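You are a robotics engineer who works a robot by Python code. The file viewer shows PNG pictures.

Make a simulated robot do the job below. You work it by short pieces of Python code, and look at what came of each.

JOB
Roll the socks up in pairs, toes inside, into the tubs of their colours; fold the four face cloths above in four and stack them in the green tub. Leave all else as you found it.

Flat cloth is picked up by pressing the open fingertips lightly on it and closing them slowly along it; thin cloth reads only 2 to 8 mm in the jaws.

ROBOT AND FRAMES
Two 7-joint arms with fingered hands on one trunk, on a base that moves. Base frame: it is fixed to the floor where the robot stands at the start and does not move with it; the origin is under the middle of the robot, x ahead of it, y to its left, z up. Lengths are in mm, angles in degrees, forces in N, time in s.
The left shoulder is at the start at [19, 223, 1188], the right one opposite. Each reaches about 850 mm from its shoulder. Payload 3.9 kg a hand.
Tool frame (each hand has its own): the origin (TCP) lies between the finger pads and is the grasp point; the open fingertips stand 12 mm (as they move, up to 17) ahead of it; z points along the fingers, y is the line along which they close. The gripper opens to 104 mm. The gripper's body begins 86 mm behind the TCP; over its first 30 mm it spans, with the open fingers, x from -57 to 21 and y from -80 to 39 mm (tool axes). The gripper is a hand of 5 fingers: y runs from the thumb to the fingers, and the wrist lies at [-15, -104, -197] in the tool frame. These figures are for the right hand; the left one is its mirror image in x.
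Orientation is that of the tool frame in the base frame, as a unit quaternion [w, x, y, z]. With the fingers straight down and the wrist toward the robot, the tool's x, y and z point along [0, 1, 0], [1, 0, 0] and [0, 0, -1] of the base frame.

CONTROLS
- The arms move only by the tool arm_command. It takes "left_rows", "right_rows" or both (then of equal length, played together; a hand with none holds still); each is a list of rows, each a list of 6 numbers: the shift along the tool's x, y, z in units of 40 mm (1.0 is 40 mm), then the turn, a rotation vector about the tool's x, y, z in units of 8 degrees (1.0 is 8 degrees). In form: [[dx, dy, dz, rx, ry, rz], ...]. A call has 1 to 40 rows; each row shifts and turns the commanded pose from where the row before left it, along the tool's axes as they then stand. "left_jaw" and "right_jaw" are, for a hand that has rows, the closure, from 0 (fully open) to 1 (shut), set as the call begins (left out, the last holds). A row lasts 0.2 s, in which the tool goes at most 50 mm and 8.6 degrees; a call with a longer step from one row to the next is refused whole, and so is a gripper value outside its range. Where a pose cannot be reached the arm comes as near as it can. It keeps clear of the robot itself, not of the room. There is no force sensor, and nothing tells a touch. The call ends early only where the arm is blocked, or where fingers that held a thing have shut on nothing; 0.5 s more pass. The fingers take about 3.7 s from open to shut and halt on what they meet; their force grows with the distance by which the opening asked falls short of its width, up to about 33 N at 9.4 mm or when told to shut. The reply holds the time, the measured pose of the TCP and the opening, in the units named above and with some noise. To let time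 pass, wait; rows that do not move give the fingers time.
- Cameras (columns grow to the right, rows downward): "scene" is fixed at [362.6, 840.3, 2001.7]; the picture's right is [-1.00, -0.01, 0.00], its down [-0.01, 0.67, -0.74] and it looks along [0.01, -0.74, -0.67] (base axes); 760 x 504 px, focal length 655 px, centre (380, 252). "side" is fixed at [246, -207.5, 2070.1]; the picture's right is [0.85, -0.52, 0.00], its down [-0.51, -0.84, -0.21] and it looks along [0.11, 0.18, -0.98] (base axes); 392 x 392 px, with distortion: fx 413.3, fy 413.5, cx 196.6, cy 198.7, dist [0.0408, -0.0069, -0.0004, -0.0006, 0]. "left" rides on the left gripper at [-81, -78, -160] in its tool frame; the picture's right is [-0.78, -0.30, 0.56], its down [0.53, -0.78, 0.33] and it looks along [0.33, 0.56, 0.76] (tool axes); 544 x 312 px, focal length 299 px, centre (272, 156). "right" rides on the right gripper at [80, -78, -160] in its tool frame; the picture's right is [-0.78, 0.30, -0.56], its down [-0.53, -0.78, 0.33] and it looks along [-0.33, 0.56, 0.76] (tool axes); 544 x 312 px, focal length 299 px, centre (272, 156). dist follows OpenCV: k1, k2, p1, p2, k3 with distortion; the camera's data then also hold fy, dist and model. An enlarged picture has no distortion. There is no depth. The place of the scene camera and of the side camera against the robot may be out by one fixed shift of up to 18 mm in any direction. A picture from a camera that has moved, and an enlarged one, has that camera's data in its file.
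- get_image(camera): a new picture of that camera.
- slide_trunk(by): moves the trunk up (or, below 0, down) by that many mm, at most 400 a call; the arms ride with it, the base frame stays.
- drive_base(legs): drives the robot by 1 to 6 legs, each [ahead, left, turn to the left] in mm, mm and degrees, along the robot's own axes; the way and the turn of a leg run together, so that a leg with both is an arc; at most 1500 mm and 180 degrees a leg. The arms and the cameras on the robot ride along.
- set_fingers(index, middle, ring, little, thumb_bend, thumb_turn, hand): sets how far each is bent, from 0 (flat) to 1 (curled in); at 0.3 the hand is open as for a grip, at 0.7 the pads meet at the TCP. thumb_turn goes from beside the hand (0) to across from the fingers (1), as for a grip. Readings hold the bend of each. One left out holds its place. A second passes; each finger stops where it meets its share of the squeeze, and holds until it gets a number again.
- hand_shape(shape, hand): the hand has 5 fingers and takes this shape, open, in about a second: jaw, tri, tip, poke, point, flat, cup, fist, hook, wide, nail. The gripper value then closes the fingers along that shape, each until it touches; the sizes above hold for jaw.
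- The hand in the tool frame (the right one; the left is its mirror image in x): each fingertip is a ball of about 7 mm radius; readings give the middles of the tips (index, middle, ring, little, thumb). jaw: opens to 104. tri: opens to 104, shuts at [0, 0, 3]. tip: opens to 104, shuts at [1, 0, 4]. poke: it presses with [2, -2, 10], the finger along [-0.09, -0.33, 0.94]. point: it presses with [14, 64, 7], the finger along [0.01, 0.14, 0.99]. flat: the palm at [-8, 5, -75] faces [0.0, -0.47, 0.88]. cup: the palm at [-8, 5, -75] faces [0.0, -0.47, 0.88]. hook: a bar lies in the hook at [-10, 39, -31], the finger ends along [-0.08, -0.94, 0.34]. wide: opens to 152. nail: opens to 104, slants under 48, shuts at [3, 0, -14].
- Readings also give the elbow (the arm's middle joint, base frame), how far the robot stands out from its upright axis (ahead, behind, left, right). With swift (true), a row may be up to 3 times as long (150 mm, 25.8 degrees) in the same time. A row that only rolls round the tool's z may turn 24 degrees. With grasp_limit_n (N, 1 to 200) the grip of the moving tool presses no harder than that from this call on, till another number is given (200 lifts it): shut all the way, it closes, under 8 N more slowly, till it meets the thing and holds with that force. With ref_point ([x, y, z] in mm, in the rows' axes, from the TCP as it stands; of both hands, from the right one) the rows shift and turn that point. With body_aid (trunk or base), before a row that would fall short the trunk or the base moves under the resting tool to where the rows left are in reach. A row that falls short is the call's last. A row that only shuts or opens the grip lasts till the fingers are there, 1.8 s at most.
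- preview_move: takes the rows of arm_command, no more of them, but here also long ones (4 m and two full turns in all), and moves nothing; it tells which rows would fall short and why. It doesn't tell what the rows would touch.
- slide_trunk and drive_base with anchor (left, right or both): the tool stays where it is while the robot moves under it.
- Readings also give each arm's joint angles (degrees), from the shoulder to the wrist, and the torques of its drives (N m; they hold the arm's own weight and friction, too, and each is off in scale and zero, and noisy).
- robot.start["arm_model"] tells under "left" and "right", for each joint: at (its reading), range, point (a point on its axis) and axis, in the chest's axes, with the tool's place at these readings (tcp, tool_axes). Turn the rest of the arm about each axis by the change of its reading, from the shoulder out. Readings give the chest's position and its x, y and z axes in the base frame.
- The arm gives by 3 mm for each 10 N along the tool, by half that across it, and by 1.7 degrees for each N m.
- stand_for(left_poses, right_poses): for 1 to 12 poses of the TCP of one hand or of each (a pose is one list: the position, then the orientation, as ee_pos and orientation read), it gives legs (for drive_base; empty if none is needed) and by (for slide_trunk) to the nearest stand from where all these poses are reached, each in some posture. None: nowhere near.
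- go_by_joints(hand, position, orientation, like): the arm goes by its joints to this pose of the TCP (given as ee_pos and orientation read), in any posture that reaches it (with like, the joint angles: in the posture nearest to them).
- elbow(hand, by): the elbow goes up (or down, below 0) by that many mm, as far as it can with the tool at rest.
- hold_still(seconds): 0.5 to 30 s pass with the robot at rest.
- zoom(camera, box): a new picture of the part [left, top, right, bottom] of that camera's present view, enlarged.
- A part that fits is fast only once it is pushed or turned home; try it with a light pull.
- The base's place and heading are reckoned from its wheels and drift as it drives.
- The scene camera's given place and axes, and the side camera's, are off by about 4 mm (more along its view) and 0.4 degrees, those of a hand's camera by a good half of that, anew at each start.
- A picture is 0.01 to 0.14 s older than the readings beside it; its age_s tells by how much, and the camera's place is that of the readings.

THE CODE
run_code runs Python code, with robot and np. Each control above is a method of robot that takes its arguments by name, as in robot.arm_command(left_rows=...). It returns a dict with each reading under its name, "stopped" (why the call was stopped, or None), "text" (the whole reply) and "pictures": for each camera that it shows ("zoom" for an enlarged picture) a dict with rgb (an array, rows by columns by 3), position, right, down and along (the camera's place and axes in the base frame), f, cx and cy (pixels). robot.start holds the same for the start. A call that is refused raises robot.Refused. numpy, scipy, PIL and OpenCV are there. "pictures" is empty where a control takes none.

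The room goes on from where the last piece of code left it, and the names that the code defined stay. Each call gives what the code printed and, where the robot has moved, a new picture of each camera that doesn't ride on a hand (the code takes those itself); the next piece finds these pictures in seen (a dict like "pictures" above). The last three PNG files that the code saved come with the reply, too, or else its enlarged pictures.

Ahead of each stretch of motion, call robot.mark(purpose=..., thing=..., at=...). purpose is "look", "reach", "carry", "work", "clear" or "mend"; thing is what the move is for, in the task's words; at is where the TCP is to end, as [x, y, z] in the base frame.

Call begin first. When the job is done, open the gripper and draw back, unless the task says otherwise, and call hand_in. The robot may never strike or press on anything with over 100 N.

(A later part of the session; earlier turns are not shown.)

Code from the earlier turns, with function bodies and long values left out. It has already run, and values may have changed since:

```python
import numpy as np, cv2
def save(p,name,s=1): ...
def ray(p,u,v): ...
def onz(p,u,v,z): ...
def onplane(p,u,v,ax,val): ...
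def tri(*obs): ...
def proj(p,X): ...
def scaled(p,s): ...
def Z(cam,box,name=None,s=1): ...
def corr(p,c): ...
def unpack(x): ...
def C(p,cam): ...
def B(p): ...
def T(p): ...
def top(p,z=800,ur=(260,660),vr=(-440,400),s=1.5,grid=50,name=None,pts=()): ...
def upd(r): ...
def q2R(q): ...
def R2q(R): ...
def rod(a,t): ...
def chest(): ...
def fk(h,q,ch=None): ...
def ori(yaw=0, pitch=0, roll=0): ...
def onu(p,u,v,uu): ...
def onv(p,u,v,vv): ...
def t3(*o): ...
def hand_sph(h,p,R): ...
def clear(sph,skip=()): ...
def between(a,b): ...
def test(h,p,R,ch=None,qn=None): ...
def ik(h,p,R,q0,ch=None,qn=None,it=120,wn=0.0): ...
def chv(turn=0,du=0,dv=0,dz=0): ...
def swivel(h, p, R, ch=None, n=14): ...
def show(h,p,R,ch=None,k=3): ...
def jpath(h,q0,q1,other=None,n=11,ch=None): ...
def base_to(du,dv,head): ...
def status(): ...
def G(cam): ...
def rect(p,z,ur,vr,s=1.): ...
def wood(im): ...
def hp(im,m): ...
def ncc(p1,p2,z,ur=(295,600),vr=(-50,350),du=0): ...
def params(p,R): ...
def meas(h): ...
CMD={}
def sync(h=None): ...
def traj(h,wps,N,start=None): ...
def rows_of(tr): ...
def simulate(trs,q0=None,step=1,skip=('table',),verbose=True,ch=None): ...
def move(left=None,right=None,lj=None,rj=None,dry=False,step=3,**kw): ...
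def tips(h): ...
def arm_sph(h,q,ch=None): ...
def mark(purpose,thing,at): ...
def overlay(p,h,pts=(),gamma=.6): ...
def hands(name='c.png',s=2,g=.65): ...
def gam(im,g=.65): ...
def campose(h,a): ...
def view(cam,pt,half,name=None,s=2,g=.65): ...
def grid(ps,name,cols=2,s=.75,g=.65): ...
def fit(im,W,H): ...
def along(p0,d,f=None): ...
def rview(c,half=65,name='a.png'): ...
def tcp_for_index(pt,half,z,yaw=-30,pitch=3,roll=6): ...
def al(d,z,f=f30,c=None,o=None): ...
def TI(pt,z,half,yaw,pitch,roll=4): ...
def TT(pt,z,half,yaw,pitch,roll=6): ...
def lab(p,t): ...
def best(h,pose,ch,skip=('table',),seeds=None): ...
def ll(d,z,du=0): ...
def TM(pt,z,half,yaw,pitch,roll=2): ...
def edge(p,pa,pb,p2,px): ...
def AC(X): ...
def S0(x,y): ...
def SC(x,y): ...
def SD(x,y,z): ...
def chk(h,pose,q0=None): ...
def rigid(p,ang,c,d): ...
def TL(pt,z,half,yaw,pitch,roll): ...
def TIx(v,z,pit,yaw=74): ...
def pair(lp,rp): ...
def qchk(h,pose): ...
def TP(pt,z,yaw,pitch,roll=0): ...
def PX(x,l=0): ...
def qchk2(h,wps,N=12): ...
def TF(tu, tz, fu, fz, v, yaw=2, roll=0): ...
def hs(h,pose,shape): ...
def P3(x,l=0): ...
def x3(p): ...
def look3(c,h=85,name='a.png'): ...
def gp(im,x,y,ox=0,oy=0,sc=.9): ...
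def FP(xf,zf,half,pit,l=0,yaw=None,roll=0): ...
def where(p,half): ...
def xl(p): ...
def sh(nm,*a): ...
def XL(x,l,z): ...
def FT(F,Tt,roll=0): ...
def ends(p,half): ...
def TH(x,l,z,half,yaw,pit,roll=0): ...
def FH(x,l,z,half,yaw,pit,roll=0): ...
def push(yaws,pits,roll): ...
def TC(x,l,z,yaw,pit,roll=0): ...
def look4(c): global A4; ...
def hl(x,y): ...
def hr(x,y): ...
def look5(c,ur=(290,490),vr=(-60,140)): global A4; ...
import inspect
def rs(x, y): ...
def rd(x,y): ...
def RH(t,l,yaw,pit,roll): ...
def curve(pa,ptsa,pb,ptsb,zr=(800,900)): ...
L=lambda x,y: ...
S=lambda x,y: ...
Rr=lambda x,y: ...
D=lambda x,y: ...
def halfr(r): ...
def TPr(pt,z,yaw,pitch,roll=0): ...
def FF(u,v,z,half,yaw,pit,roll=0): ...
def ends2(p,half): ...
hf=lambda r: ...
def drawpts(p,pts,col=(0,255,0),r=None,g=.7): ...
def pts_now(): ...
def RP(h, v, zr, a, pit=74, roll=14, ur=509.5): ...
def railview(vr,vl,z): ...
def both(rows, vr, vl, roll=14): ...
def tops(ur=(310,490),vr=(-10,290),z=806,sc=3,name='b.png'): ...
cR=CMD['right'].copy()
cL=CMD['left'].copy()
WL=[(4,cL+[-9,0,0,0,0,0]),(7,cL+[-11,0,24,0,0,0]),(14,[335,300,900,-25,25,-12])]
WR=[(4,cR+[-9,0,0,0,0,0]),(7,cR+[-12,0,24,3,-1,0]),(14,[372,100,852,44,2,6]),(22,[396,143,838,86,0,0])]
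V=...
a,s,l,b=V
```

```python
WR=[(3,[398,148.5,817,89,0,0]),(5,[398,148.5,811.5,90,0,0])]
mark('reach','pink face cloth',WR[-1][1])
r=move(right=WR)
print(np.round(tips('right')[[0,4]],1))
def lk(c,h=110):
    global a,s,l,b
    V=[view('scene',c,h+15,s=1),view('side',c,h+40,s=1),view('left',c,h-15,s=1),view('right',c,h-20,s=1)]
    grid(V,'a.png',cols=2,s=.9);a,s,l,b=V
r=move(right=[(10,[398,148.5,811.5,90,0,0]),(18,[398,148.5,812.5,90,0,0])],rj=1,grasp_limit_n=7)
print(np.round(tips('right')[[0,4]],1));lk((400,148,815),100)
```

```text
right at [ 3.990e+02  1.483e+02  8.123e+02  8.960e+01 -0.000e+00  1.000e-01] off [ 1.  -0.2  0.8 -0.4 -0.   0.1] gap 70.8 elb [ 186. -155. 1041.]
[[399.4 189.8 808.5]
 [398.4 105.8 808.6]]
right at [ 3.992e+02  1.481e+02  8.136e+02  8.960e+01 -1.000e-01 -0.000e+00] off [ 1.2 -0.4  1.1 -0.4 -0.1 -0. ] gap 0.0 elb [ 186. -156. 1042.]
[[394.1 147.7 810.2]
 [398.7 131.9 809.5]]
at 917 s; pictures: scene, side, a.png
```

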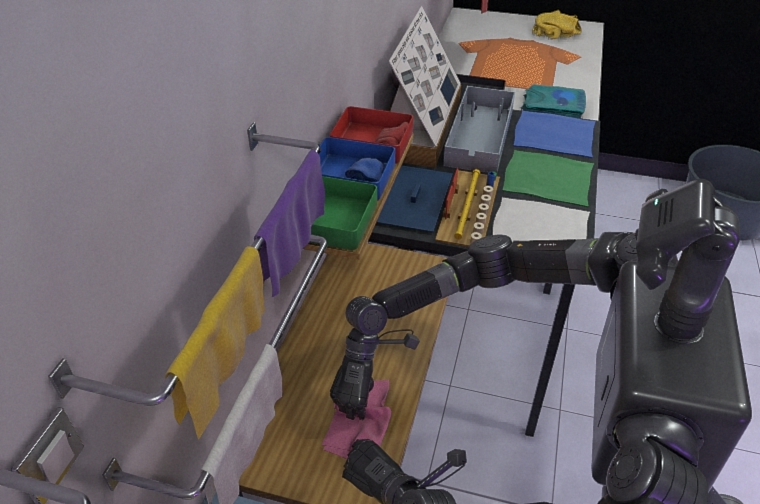

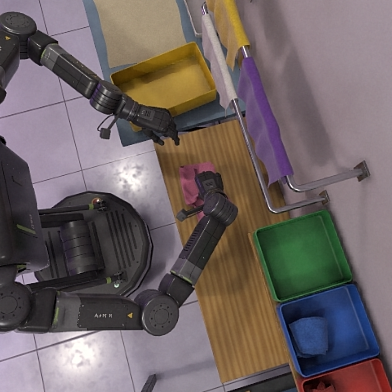

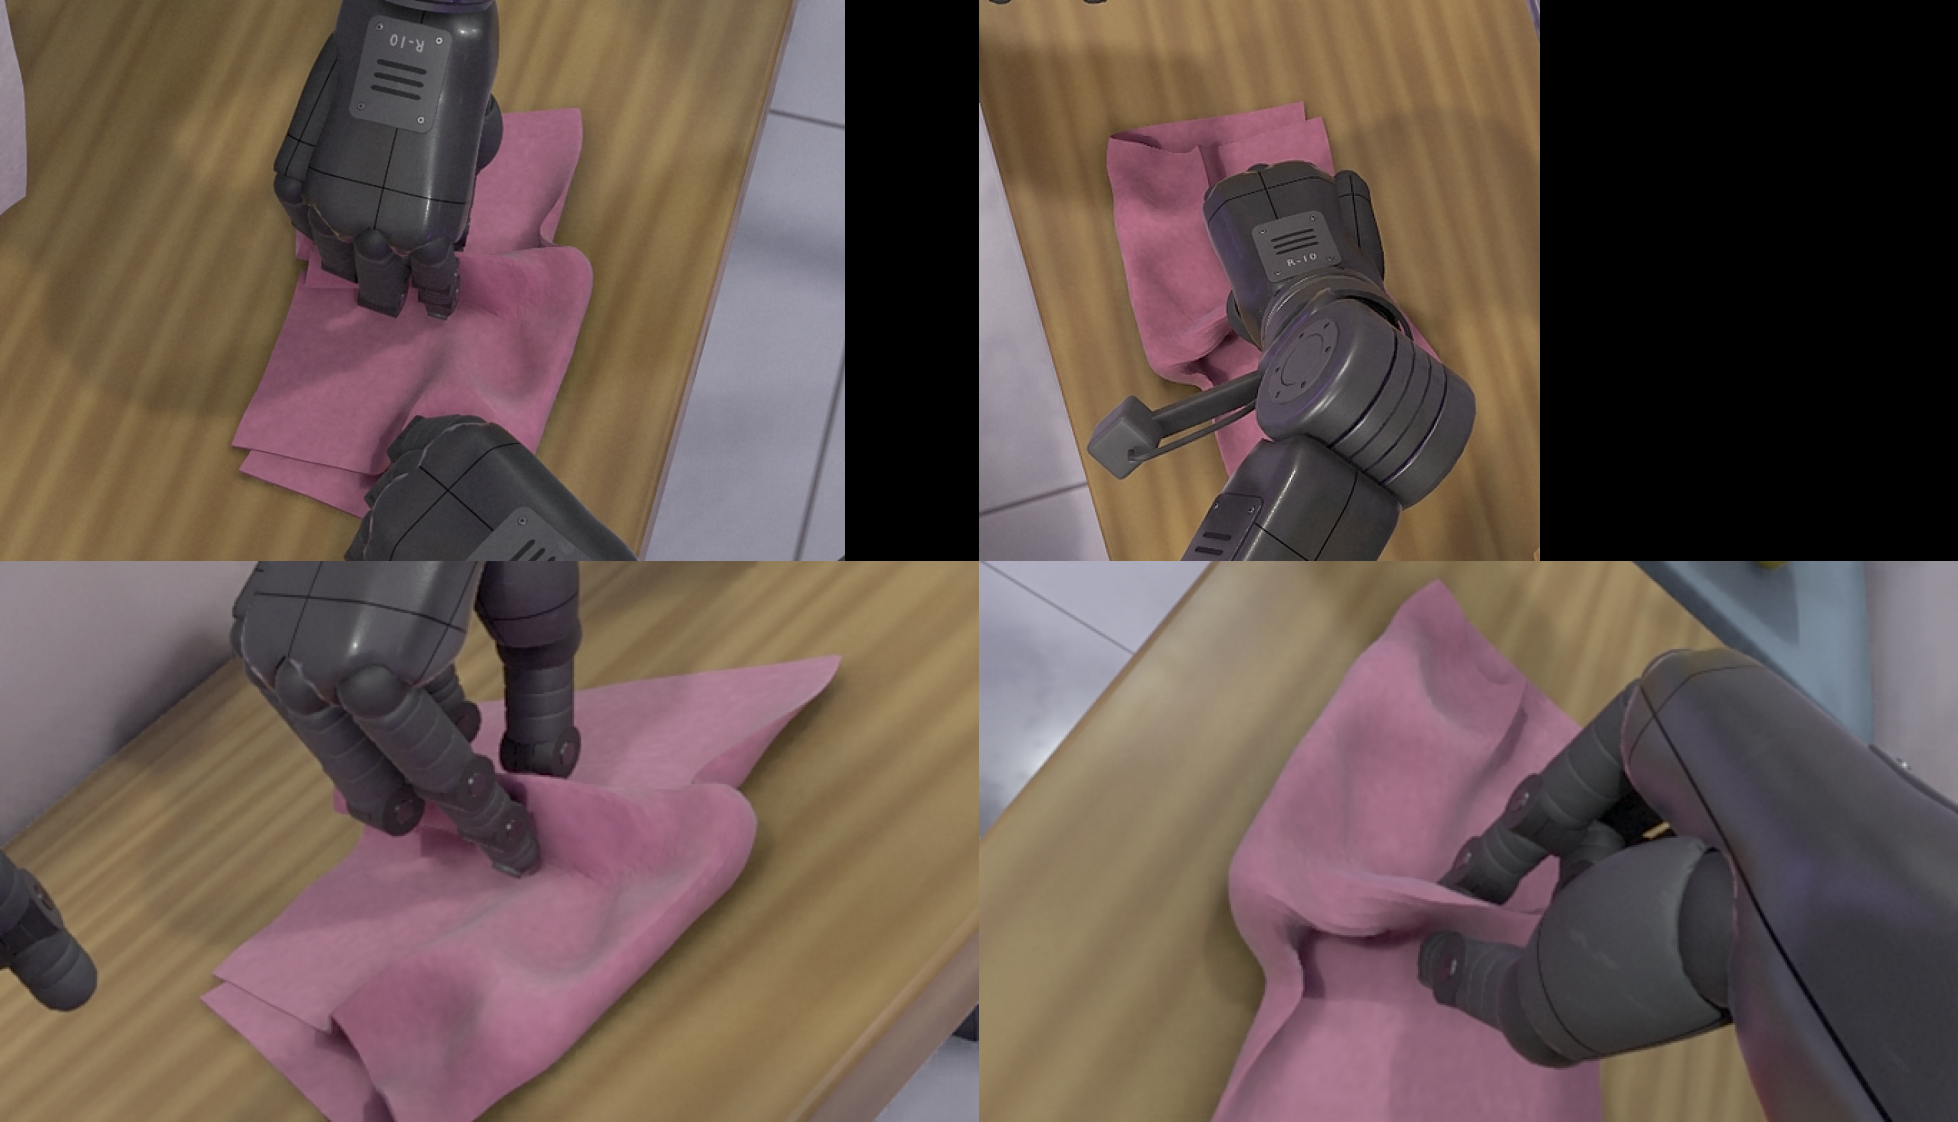

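```python
WR=[(3,[398,147,822,90,0,0]),(8,[398,146,858,90,0,0])]
mark('work','pink face cloth',WR[-1][1])
r=move(right=WR,rj=1,grasp_limit_n=6)
print(np.round(tips('right')[[0,4]],1));lk((400,148,835),100)
```

```text
right at [ 3.995e+02  1.454e+02  8.570e+02  8.960e+01 -0.000e+00  1.000e-01] off [ 1.5 -0.6 -1.  -0.4 -0.   0.1] gap 0.0 elb [ 192. -167. 1062.]
[[398.3 145.  854.2]
 [400.3 130.3 854.2]]
at 919 s; pictures: scene, side, a.png
```

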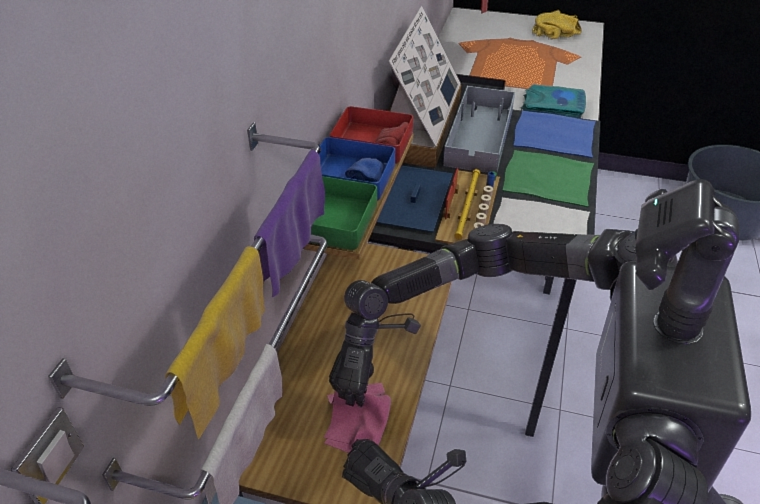

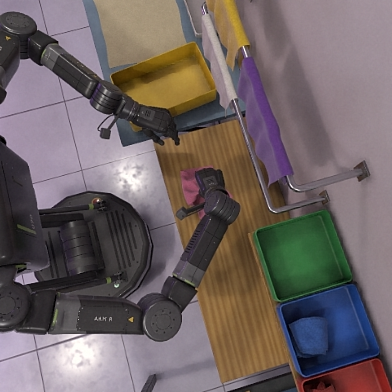

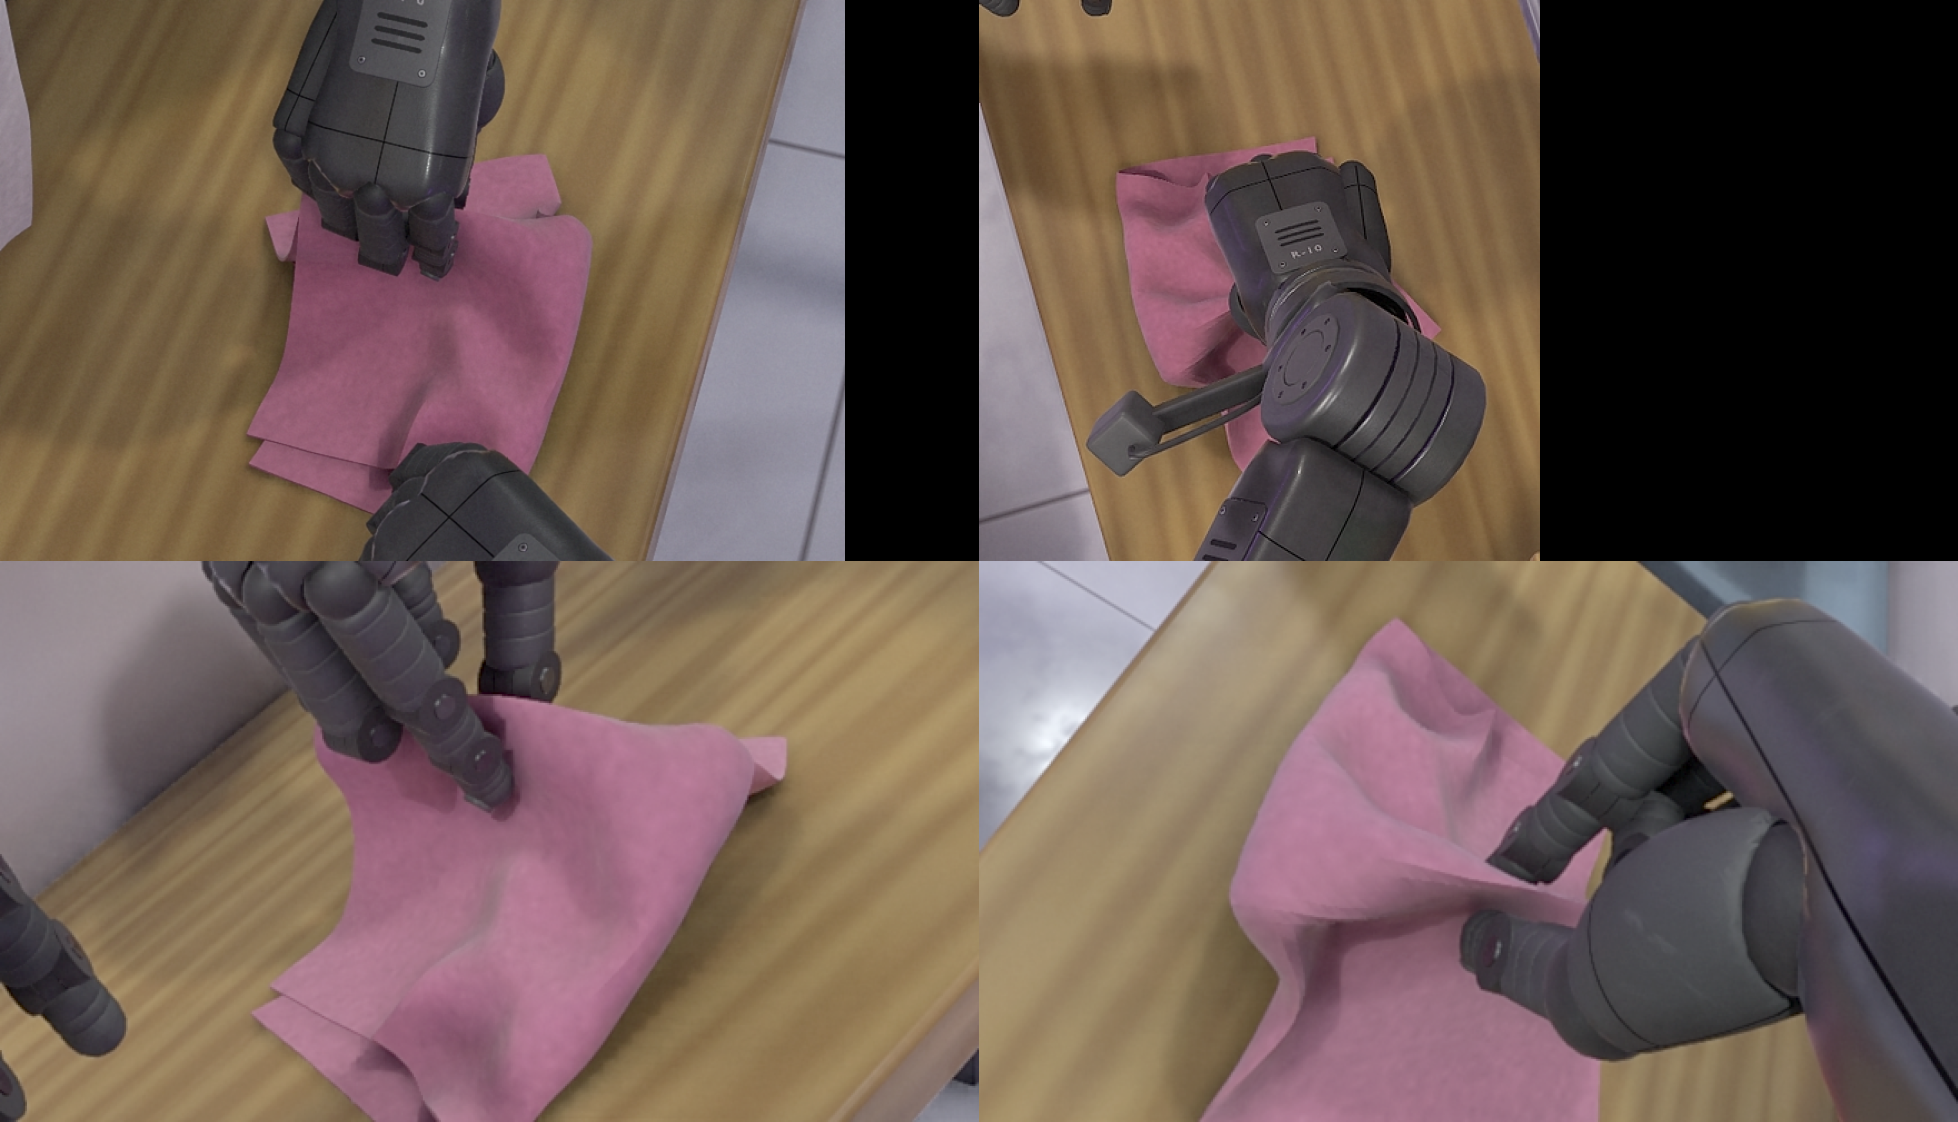

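```python
v1=view('scene',(440,140,830),55,name='b.png',s=1.8,g=.55)
v2=view('side',(425,130,825),85,name='c.png',s=2.5,g=.55)
v3=view('left',(420,170,835),75,name='d.png',s=2.2,g=.55)
```

```text
at 919 s; pictures: b.png, c.png, d.png
```

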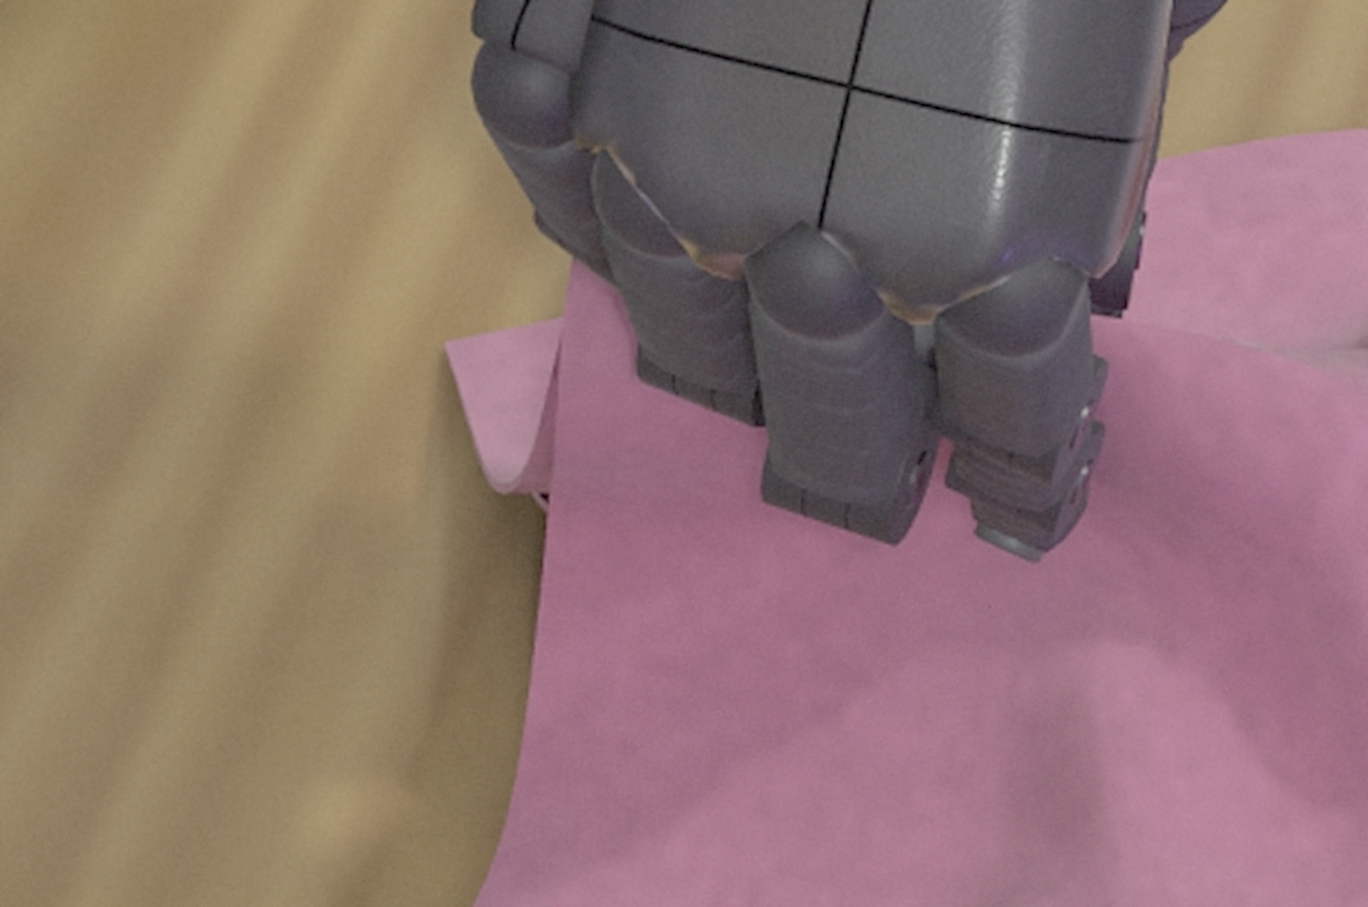

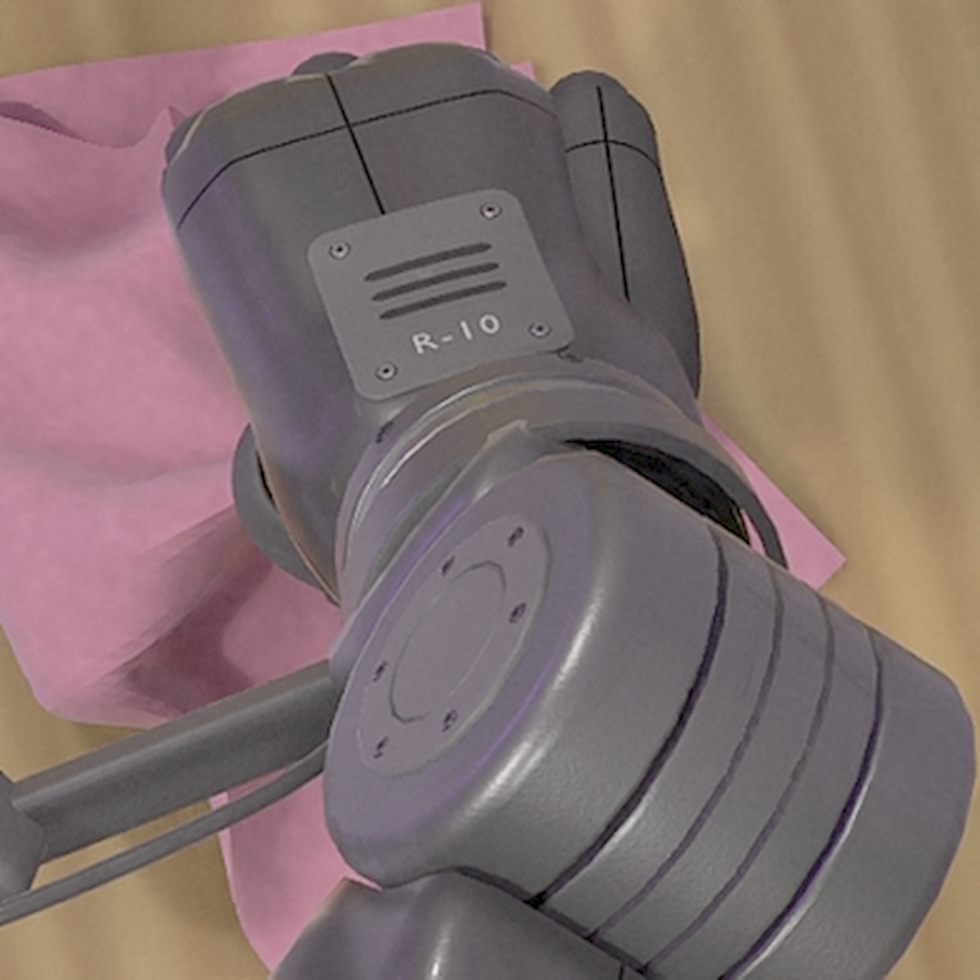

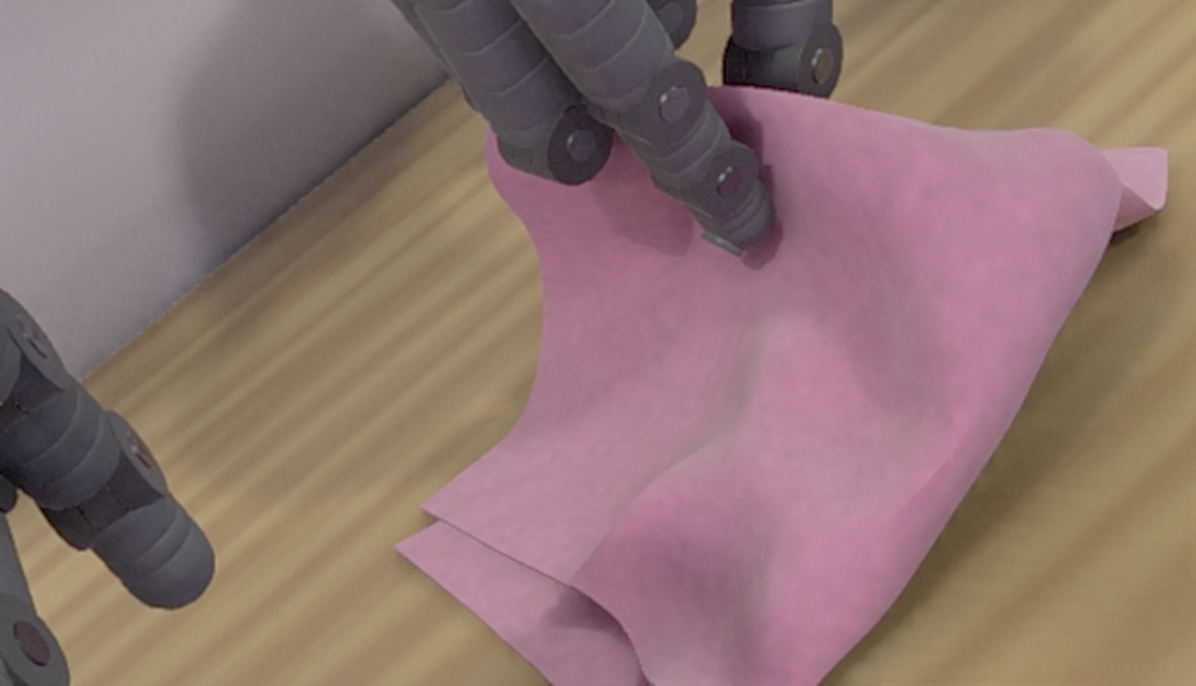

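```python
WR=[(5,[394,143,900,88,2,0]),(11,[380,115,935,58,10,0])]
simulate({'right':traj('right',WR,11)},step=4)
mark('carry','pink face cloth',WR[-1][1])
r=move(right=WR)
print(np.round(tips('right')[[0,4]],1));lk((380,115,900),100)
```

```text
0 r [ 66  23 -72  74  93 -64 -49] e0 [(35, 'lowcloth', 'wrist'), (46, 'shelf', 'fore')] | (96, 'fm', 'fm')
 4 r [ 68  25 -70  78  94 -65 -45] e0 [(40, 'lowcloth', 'wrist'), (43, 'shelf', 'wrist')] | (85, 'fm', 'fm')
 8 r [ 67  35 -69  93  86 -56 -23] e0 [(49, 'lowcloth', 'kn'), (53, 'shelf', 'wrist')] | (102, 'fm', 'fm')
11 r [ 65  41 -69 104  71 -50   1] e0 [(52, 'lowcloth', 'lit'), (88, 'shelf', 'flange')] | (123, 'fm', 'fm')
right at [381.  114.6 935.   57.9   9.8   0. ] off [ 1.  -0.4  0.  -0.1 -0.2  0. ] gap 0.0 elb [ 148. -256. 1078.]
[[380.  115.3 932.2]
 [374.1 101.9 929.7]]
at 922 s; pictures: scene, side, a.png
```

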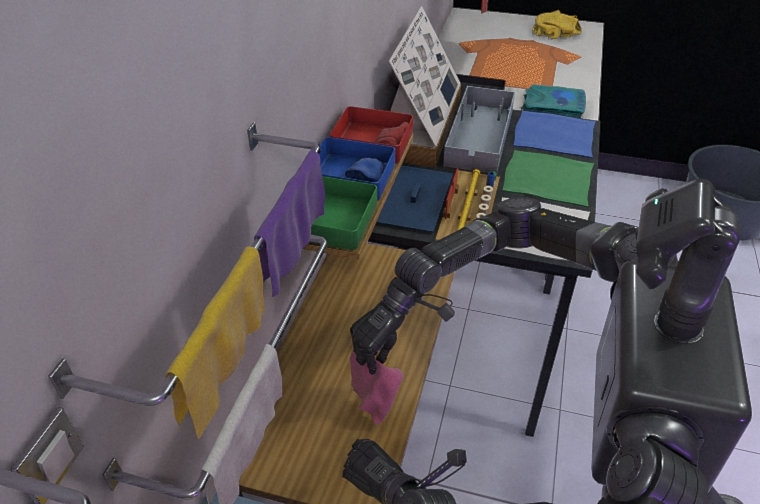

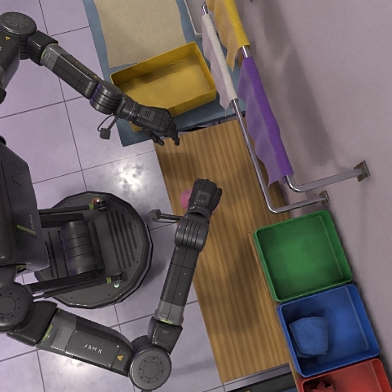

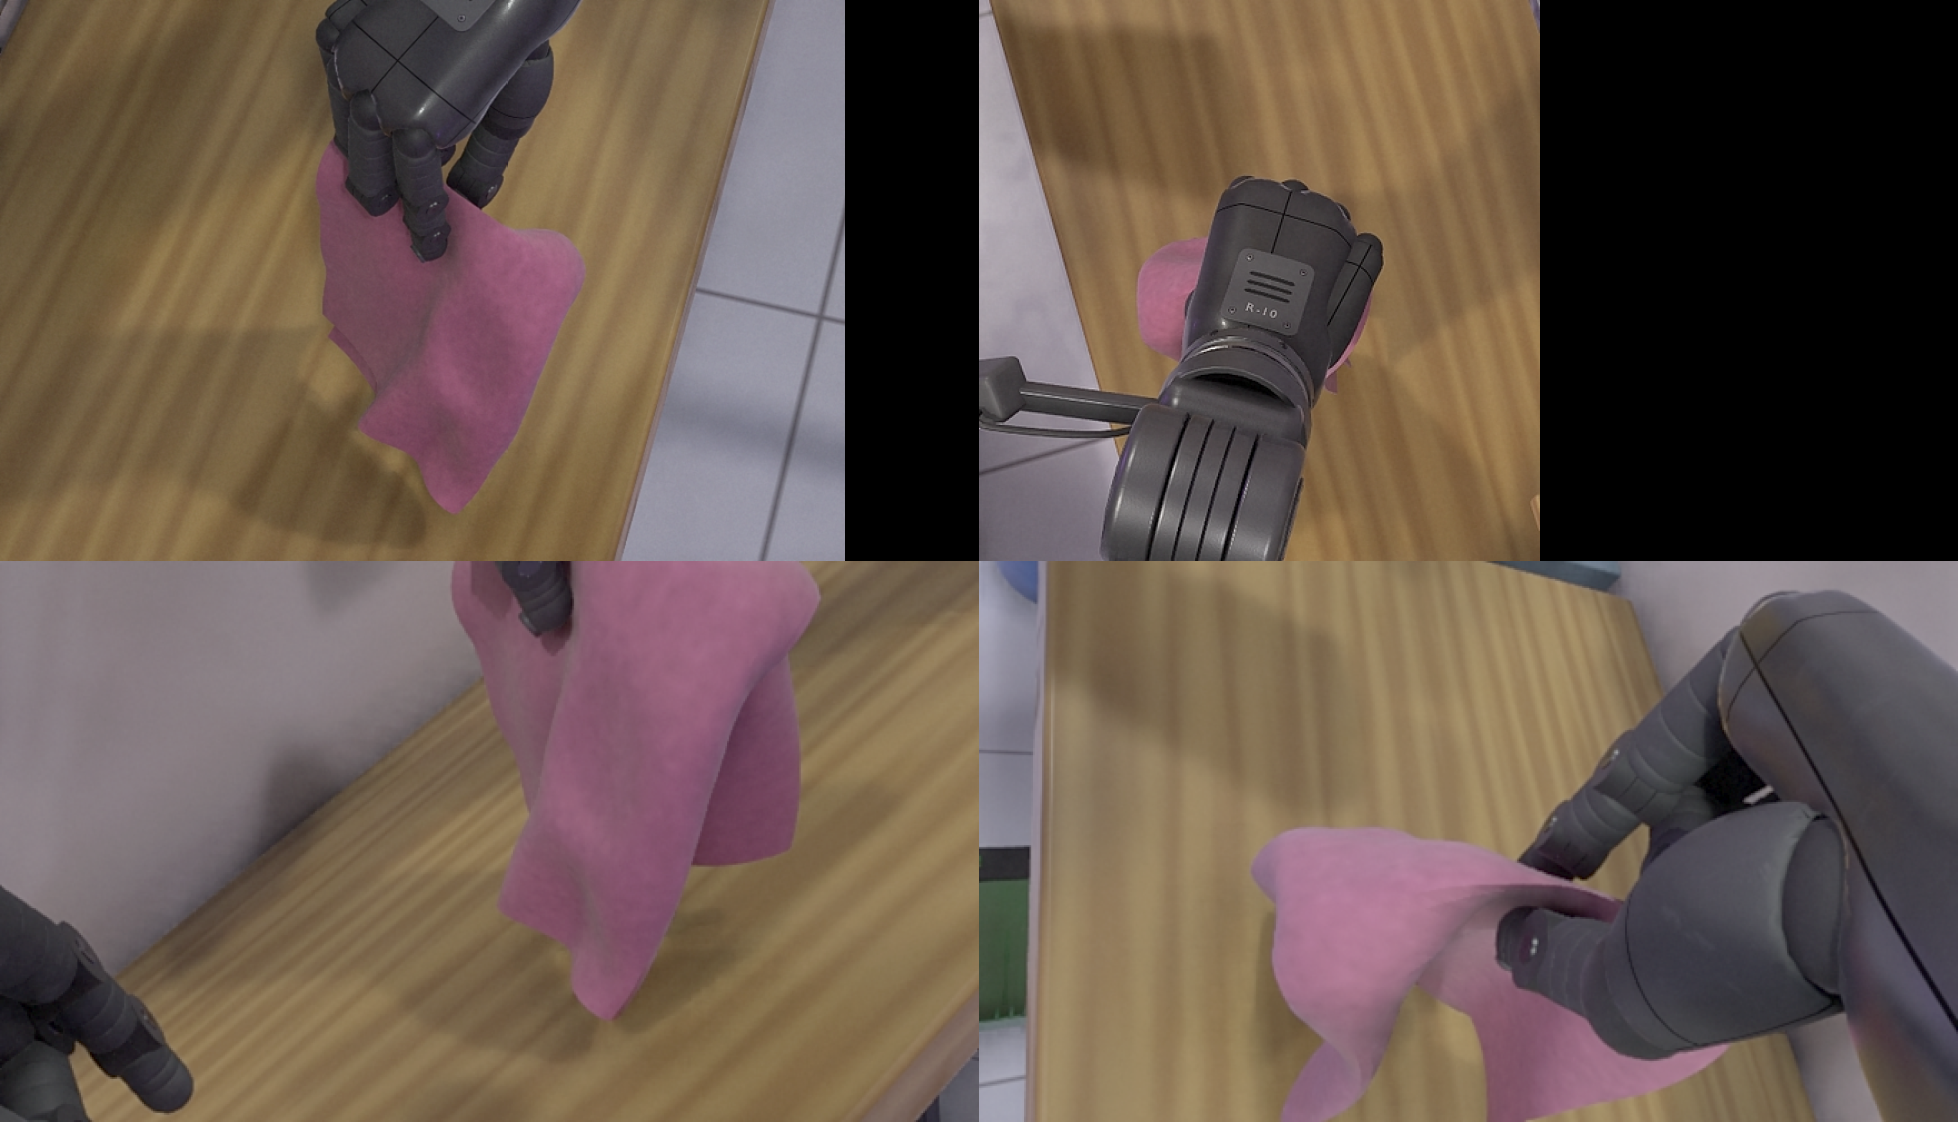

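```python
sh=None
def t3p(nm,*v): p,e=t3(*v);print(nm,p,e)
t3p('lowest corner',S(457,513),L(610,1020))
t3p('pleat',S(358,427),L(498,905))
t3p('fold knee',S(583,268),L(820,597),D(1138,275))
v1=view('scene',(378,110,885),75,name='b.png',s=1.8,g=.55)
pl=C(G('left'),'left');pr=C(G('right'),'right')
save(np.hstack([cv2.resize(gam(p['rgb'],.55),None,fx=1.8,fy=1.8,interpolation=cv2.INTER_CUBIC) for p in (pl,pr)]),'c.png')
```

```text
lowest corner [352. 165. 822.] [3.0, 3.0]
pleat [398. 153. 848.] [2.8, 2.8]
fold knee [313. 121. 934.] [4.5, 9.1, 10.2]
at 922 s; pictures: b.png, c.png
```

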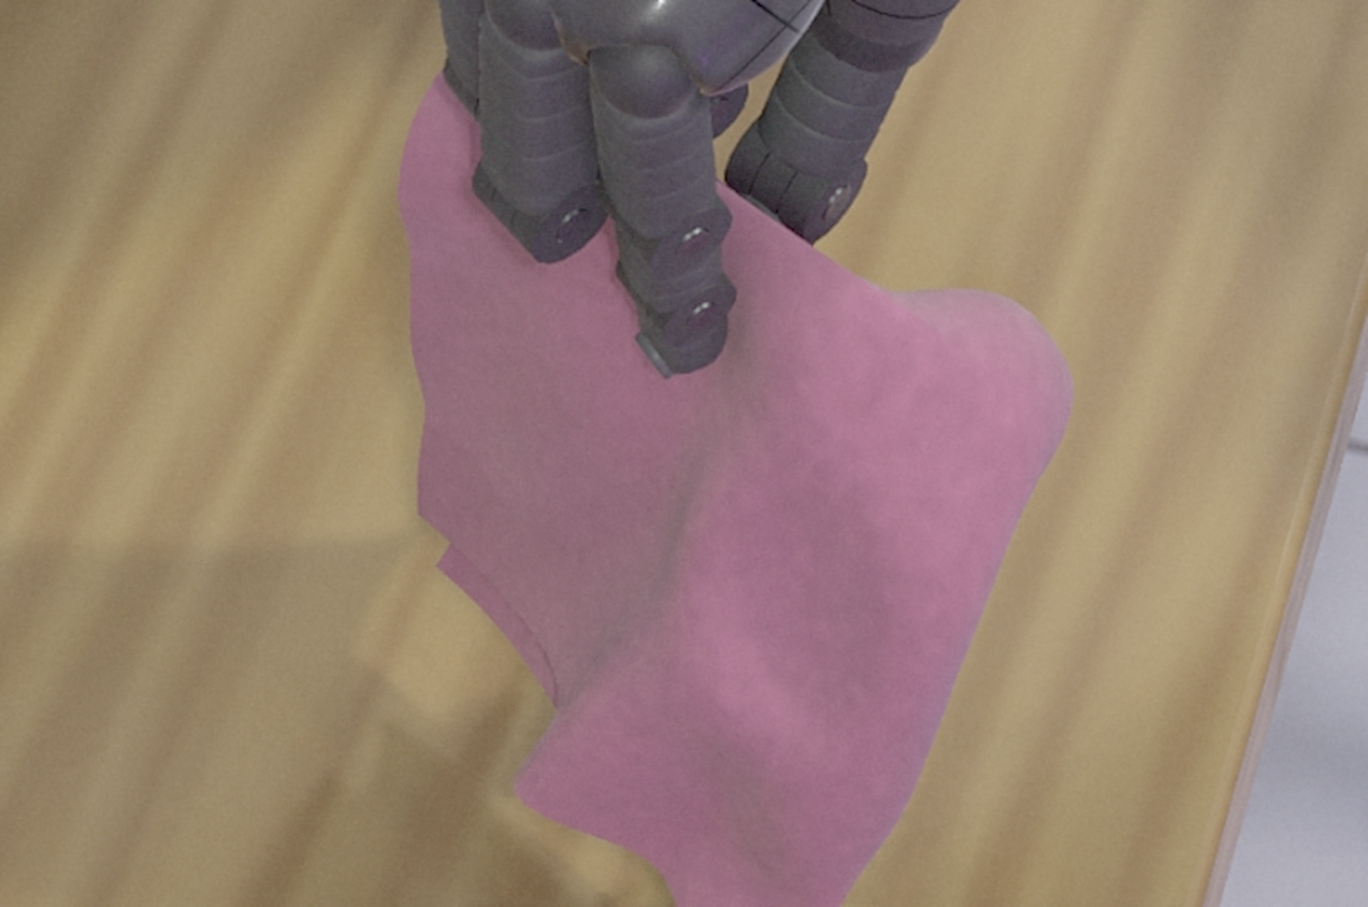

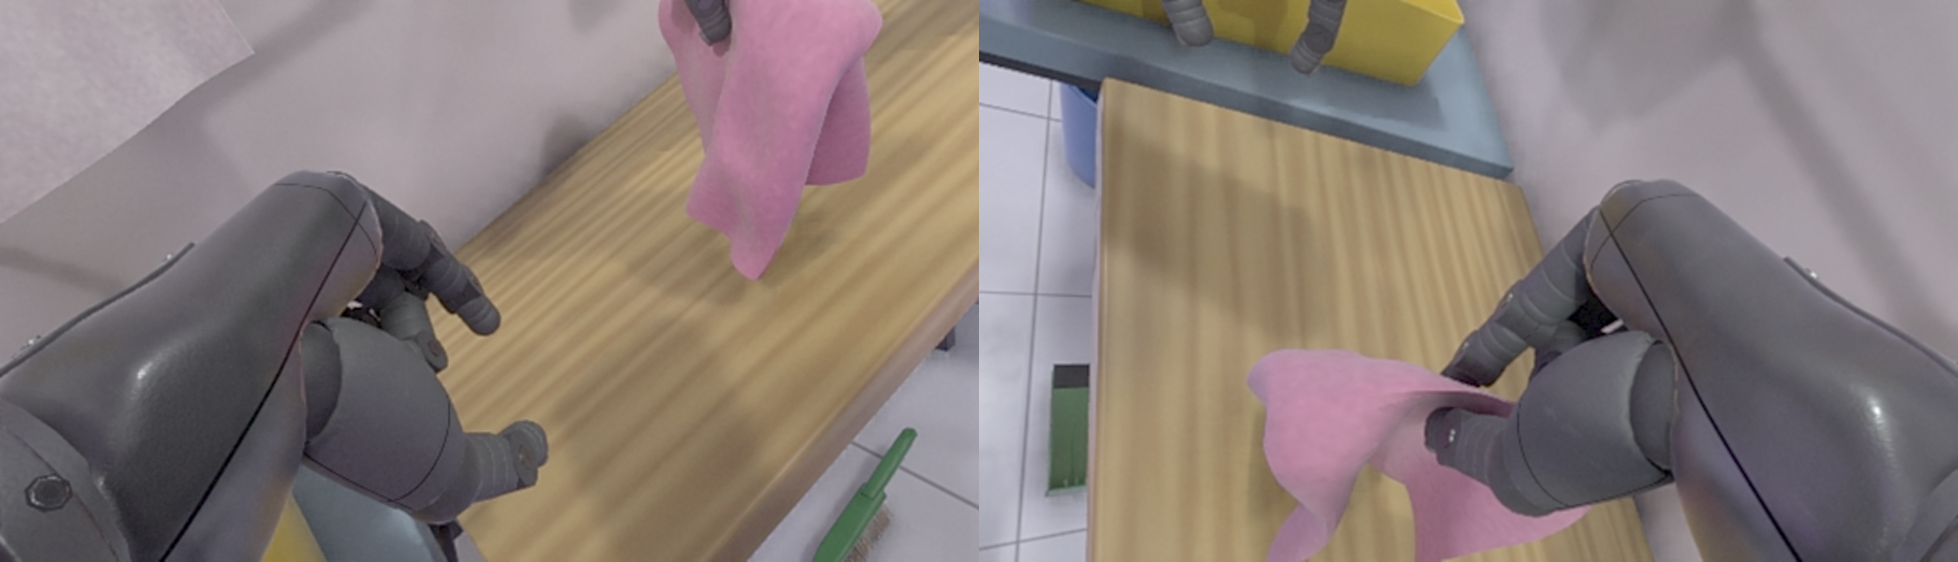

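```python
WR=[(6,[360,20,1010,32,18,0]),(12,[352,-90,1125,8,22,0]),(16,[385,-126,1185,0,20,0]),(22,[470,-128,1178,0,17,0]),(28,[535,-128,1150,0,15,0]),(33,[572,-128,1122,0,15,0])]
trs=move(right=WR,dry=True,step=2)
```

```text
max step 29.0 6.0
 0 r [ 65  41 -69 104  71 -50   1] e0 [(52, 'lowcloth', 'lit'), (88, 'shelf', 'flange')] | (123, 'fm', 'fm')
 2 r [ 64  45 -67 109  66 -50   8] e0 [(51, 'lowcloth', 'lit'), (89, 'shelf', 'palm')] | (144, 'fm', 'fm')
 4 r [ 62  52 -63 118  57 -51  23] e0 [(61, 'lowcloth', 'lit'), (73, 'shelf', 'kn')] | (194, 'fm', 'fm')
 6 r [ 61  59 -59 126  50 -55  36] e0 [(48, 'shelf', 'lit'), (59, 'tubs', 'lit')] | (248, 'fm', 'fm')
 8 r [ 62  65 -55 130  49 -59  44] e0 [(37, 'shelf', 'lit'), (41, 'tubs', 'lit')] | (303, 'fm', 'fm')
10 r [ 66  69 -51 132  51 -65  49] e0 [(50, 'tubs', 'lit'), (61, 'shelf', 'fm')] | (337, 'cam', 'cam')
12 r [ 70  72 -48 132  55 -72  51] e0 [(58, 'tubs', 'fm'), (91, 'shelf', 'fm')] | (367, 'cam', 'cam')
14 r [ 77  69 -46 127  58 -79  49] e0 [(69, 'tubs', 'fm'), (117, 'shelf', 'fm')] | (399, 'cam', 'cam')
16 r [ 81  65 -47 120  59 -84  46] e0 [(73, 'tubs', 'fm'), (130, 'shelf', 'fm')] | (421, 'cam', 'cam')
18 r [ 81  61 -48 114  57 -83  44] e0 [(65, 'tubs', 'fm'), (126, 'shelf', 'fm')] | (428, 'cam', 'cam')
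20 r [ 82  57 -49 107  56 -82  40] e0 [(62, 'tubs', 'fm'), (112, 'shelf', 'thm')] | (437, 'cam', 'cam')
22 r [ 83  53 -51 100  55 -81  37] e0 [(48, 'tubs', 'thm'), (96, 'shelf', 'thm')] | (446, 'cam', 'cam')
24 r [ 84  50 -52  94  54 -79  35] e0 [(28, 'tubs', 'thm'), (84, 'shelf', 'thm')] | (450, 'kn', 'cam')
26 r [ 84  47 -53  88  53 -77  32] e0 [(12, 'tubs', 'thm'), (67, 'wall', 'fm')] | (446, 'kn', 'cam')
28 r [ 84  45 -54  84  52 -75  31] e0 [(2, 'tubs', 'thm'), (48, 'wall', 'fm')] | (442, 'kn', 'cam')
30 r [ 83  43 -54  79  51 -72  29] e0 [(-11, 'tubs', 'thm'), (28, 'wall', 'fm')] | (437, 'kn', 'cam')
32 r [ 83  41 -55  75  51 -69  28] e0 [(-11, 'tubs', 'thm'), (13, 'wall', 'fm')] | (431, 'fm', 'cam')
33 r [ 83  41 -55  75  51 -69  27] e0 [(-11, 'tubs', 'thm'), (11, 'wall', 'fm')] | (430, 'fm', 'cam')
every row is in reach
right fingertips at the last pose, as now bent (base frame): [[520.0, -274.0, 1119.0], [500.0, -279.0, 1177.0], [491.0, -294.0, 1184.0], [487.0, -305.0, 1189.0], [505.0, -273.0, 1115.0]]
at 922 s; pictures: scene, side
```

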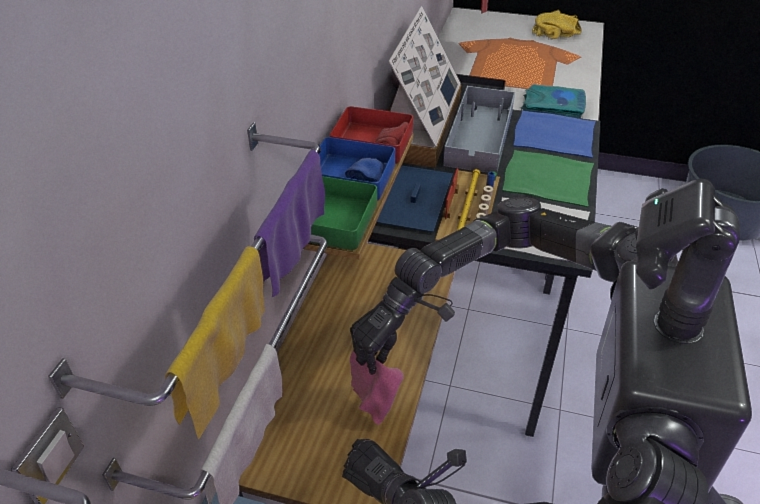

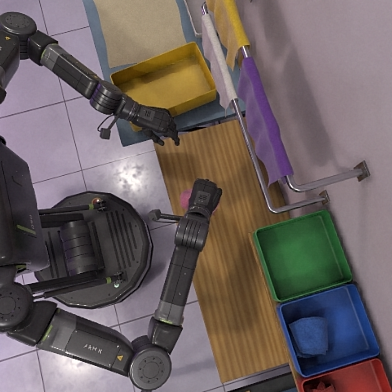

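```python
WR=[(6,[358,20,1010,32,18,0]),(12,[350,-90,1125,8,22,0]),(16,[385,-123,1185,0,20,0]),(22,[468,-125,1178,0,17,0]),(26,[508,-125,1168,0,15,0])]
mark('carry','pink face cloth',[572,-125,1122,0,15,0])
r=move(right=WR)
def lk2(c=(520,-125,1140),h=95):
    global a,s,l,b
    V=[view('scene',c,h,s=1),view('side',c,h+25,s=1),view('left',c,h+40,s=1),view('right',c,h-5,s=1)]
    grid(V,'a.png',cols=2,s=.9);a,s,l,b=V
lk2((490,-125,1150))
```

```text
right at [ 5.1000e+02 -1.2570e+02  1.1674e+03  3.0000e-01  1.5000e+01 -3.0000e-01] off [ 2.  -0.7 -0.6  0.3 -0.  -0.3] gap 0.0 elb [ 144. -288. 1175.]
at 928 s; pictures: scene, side, a.png
```

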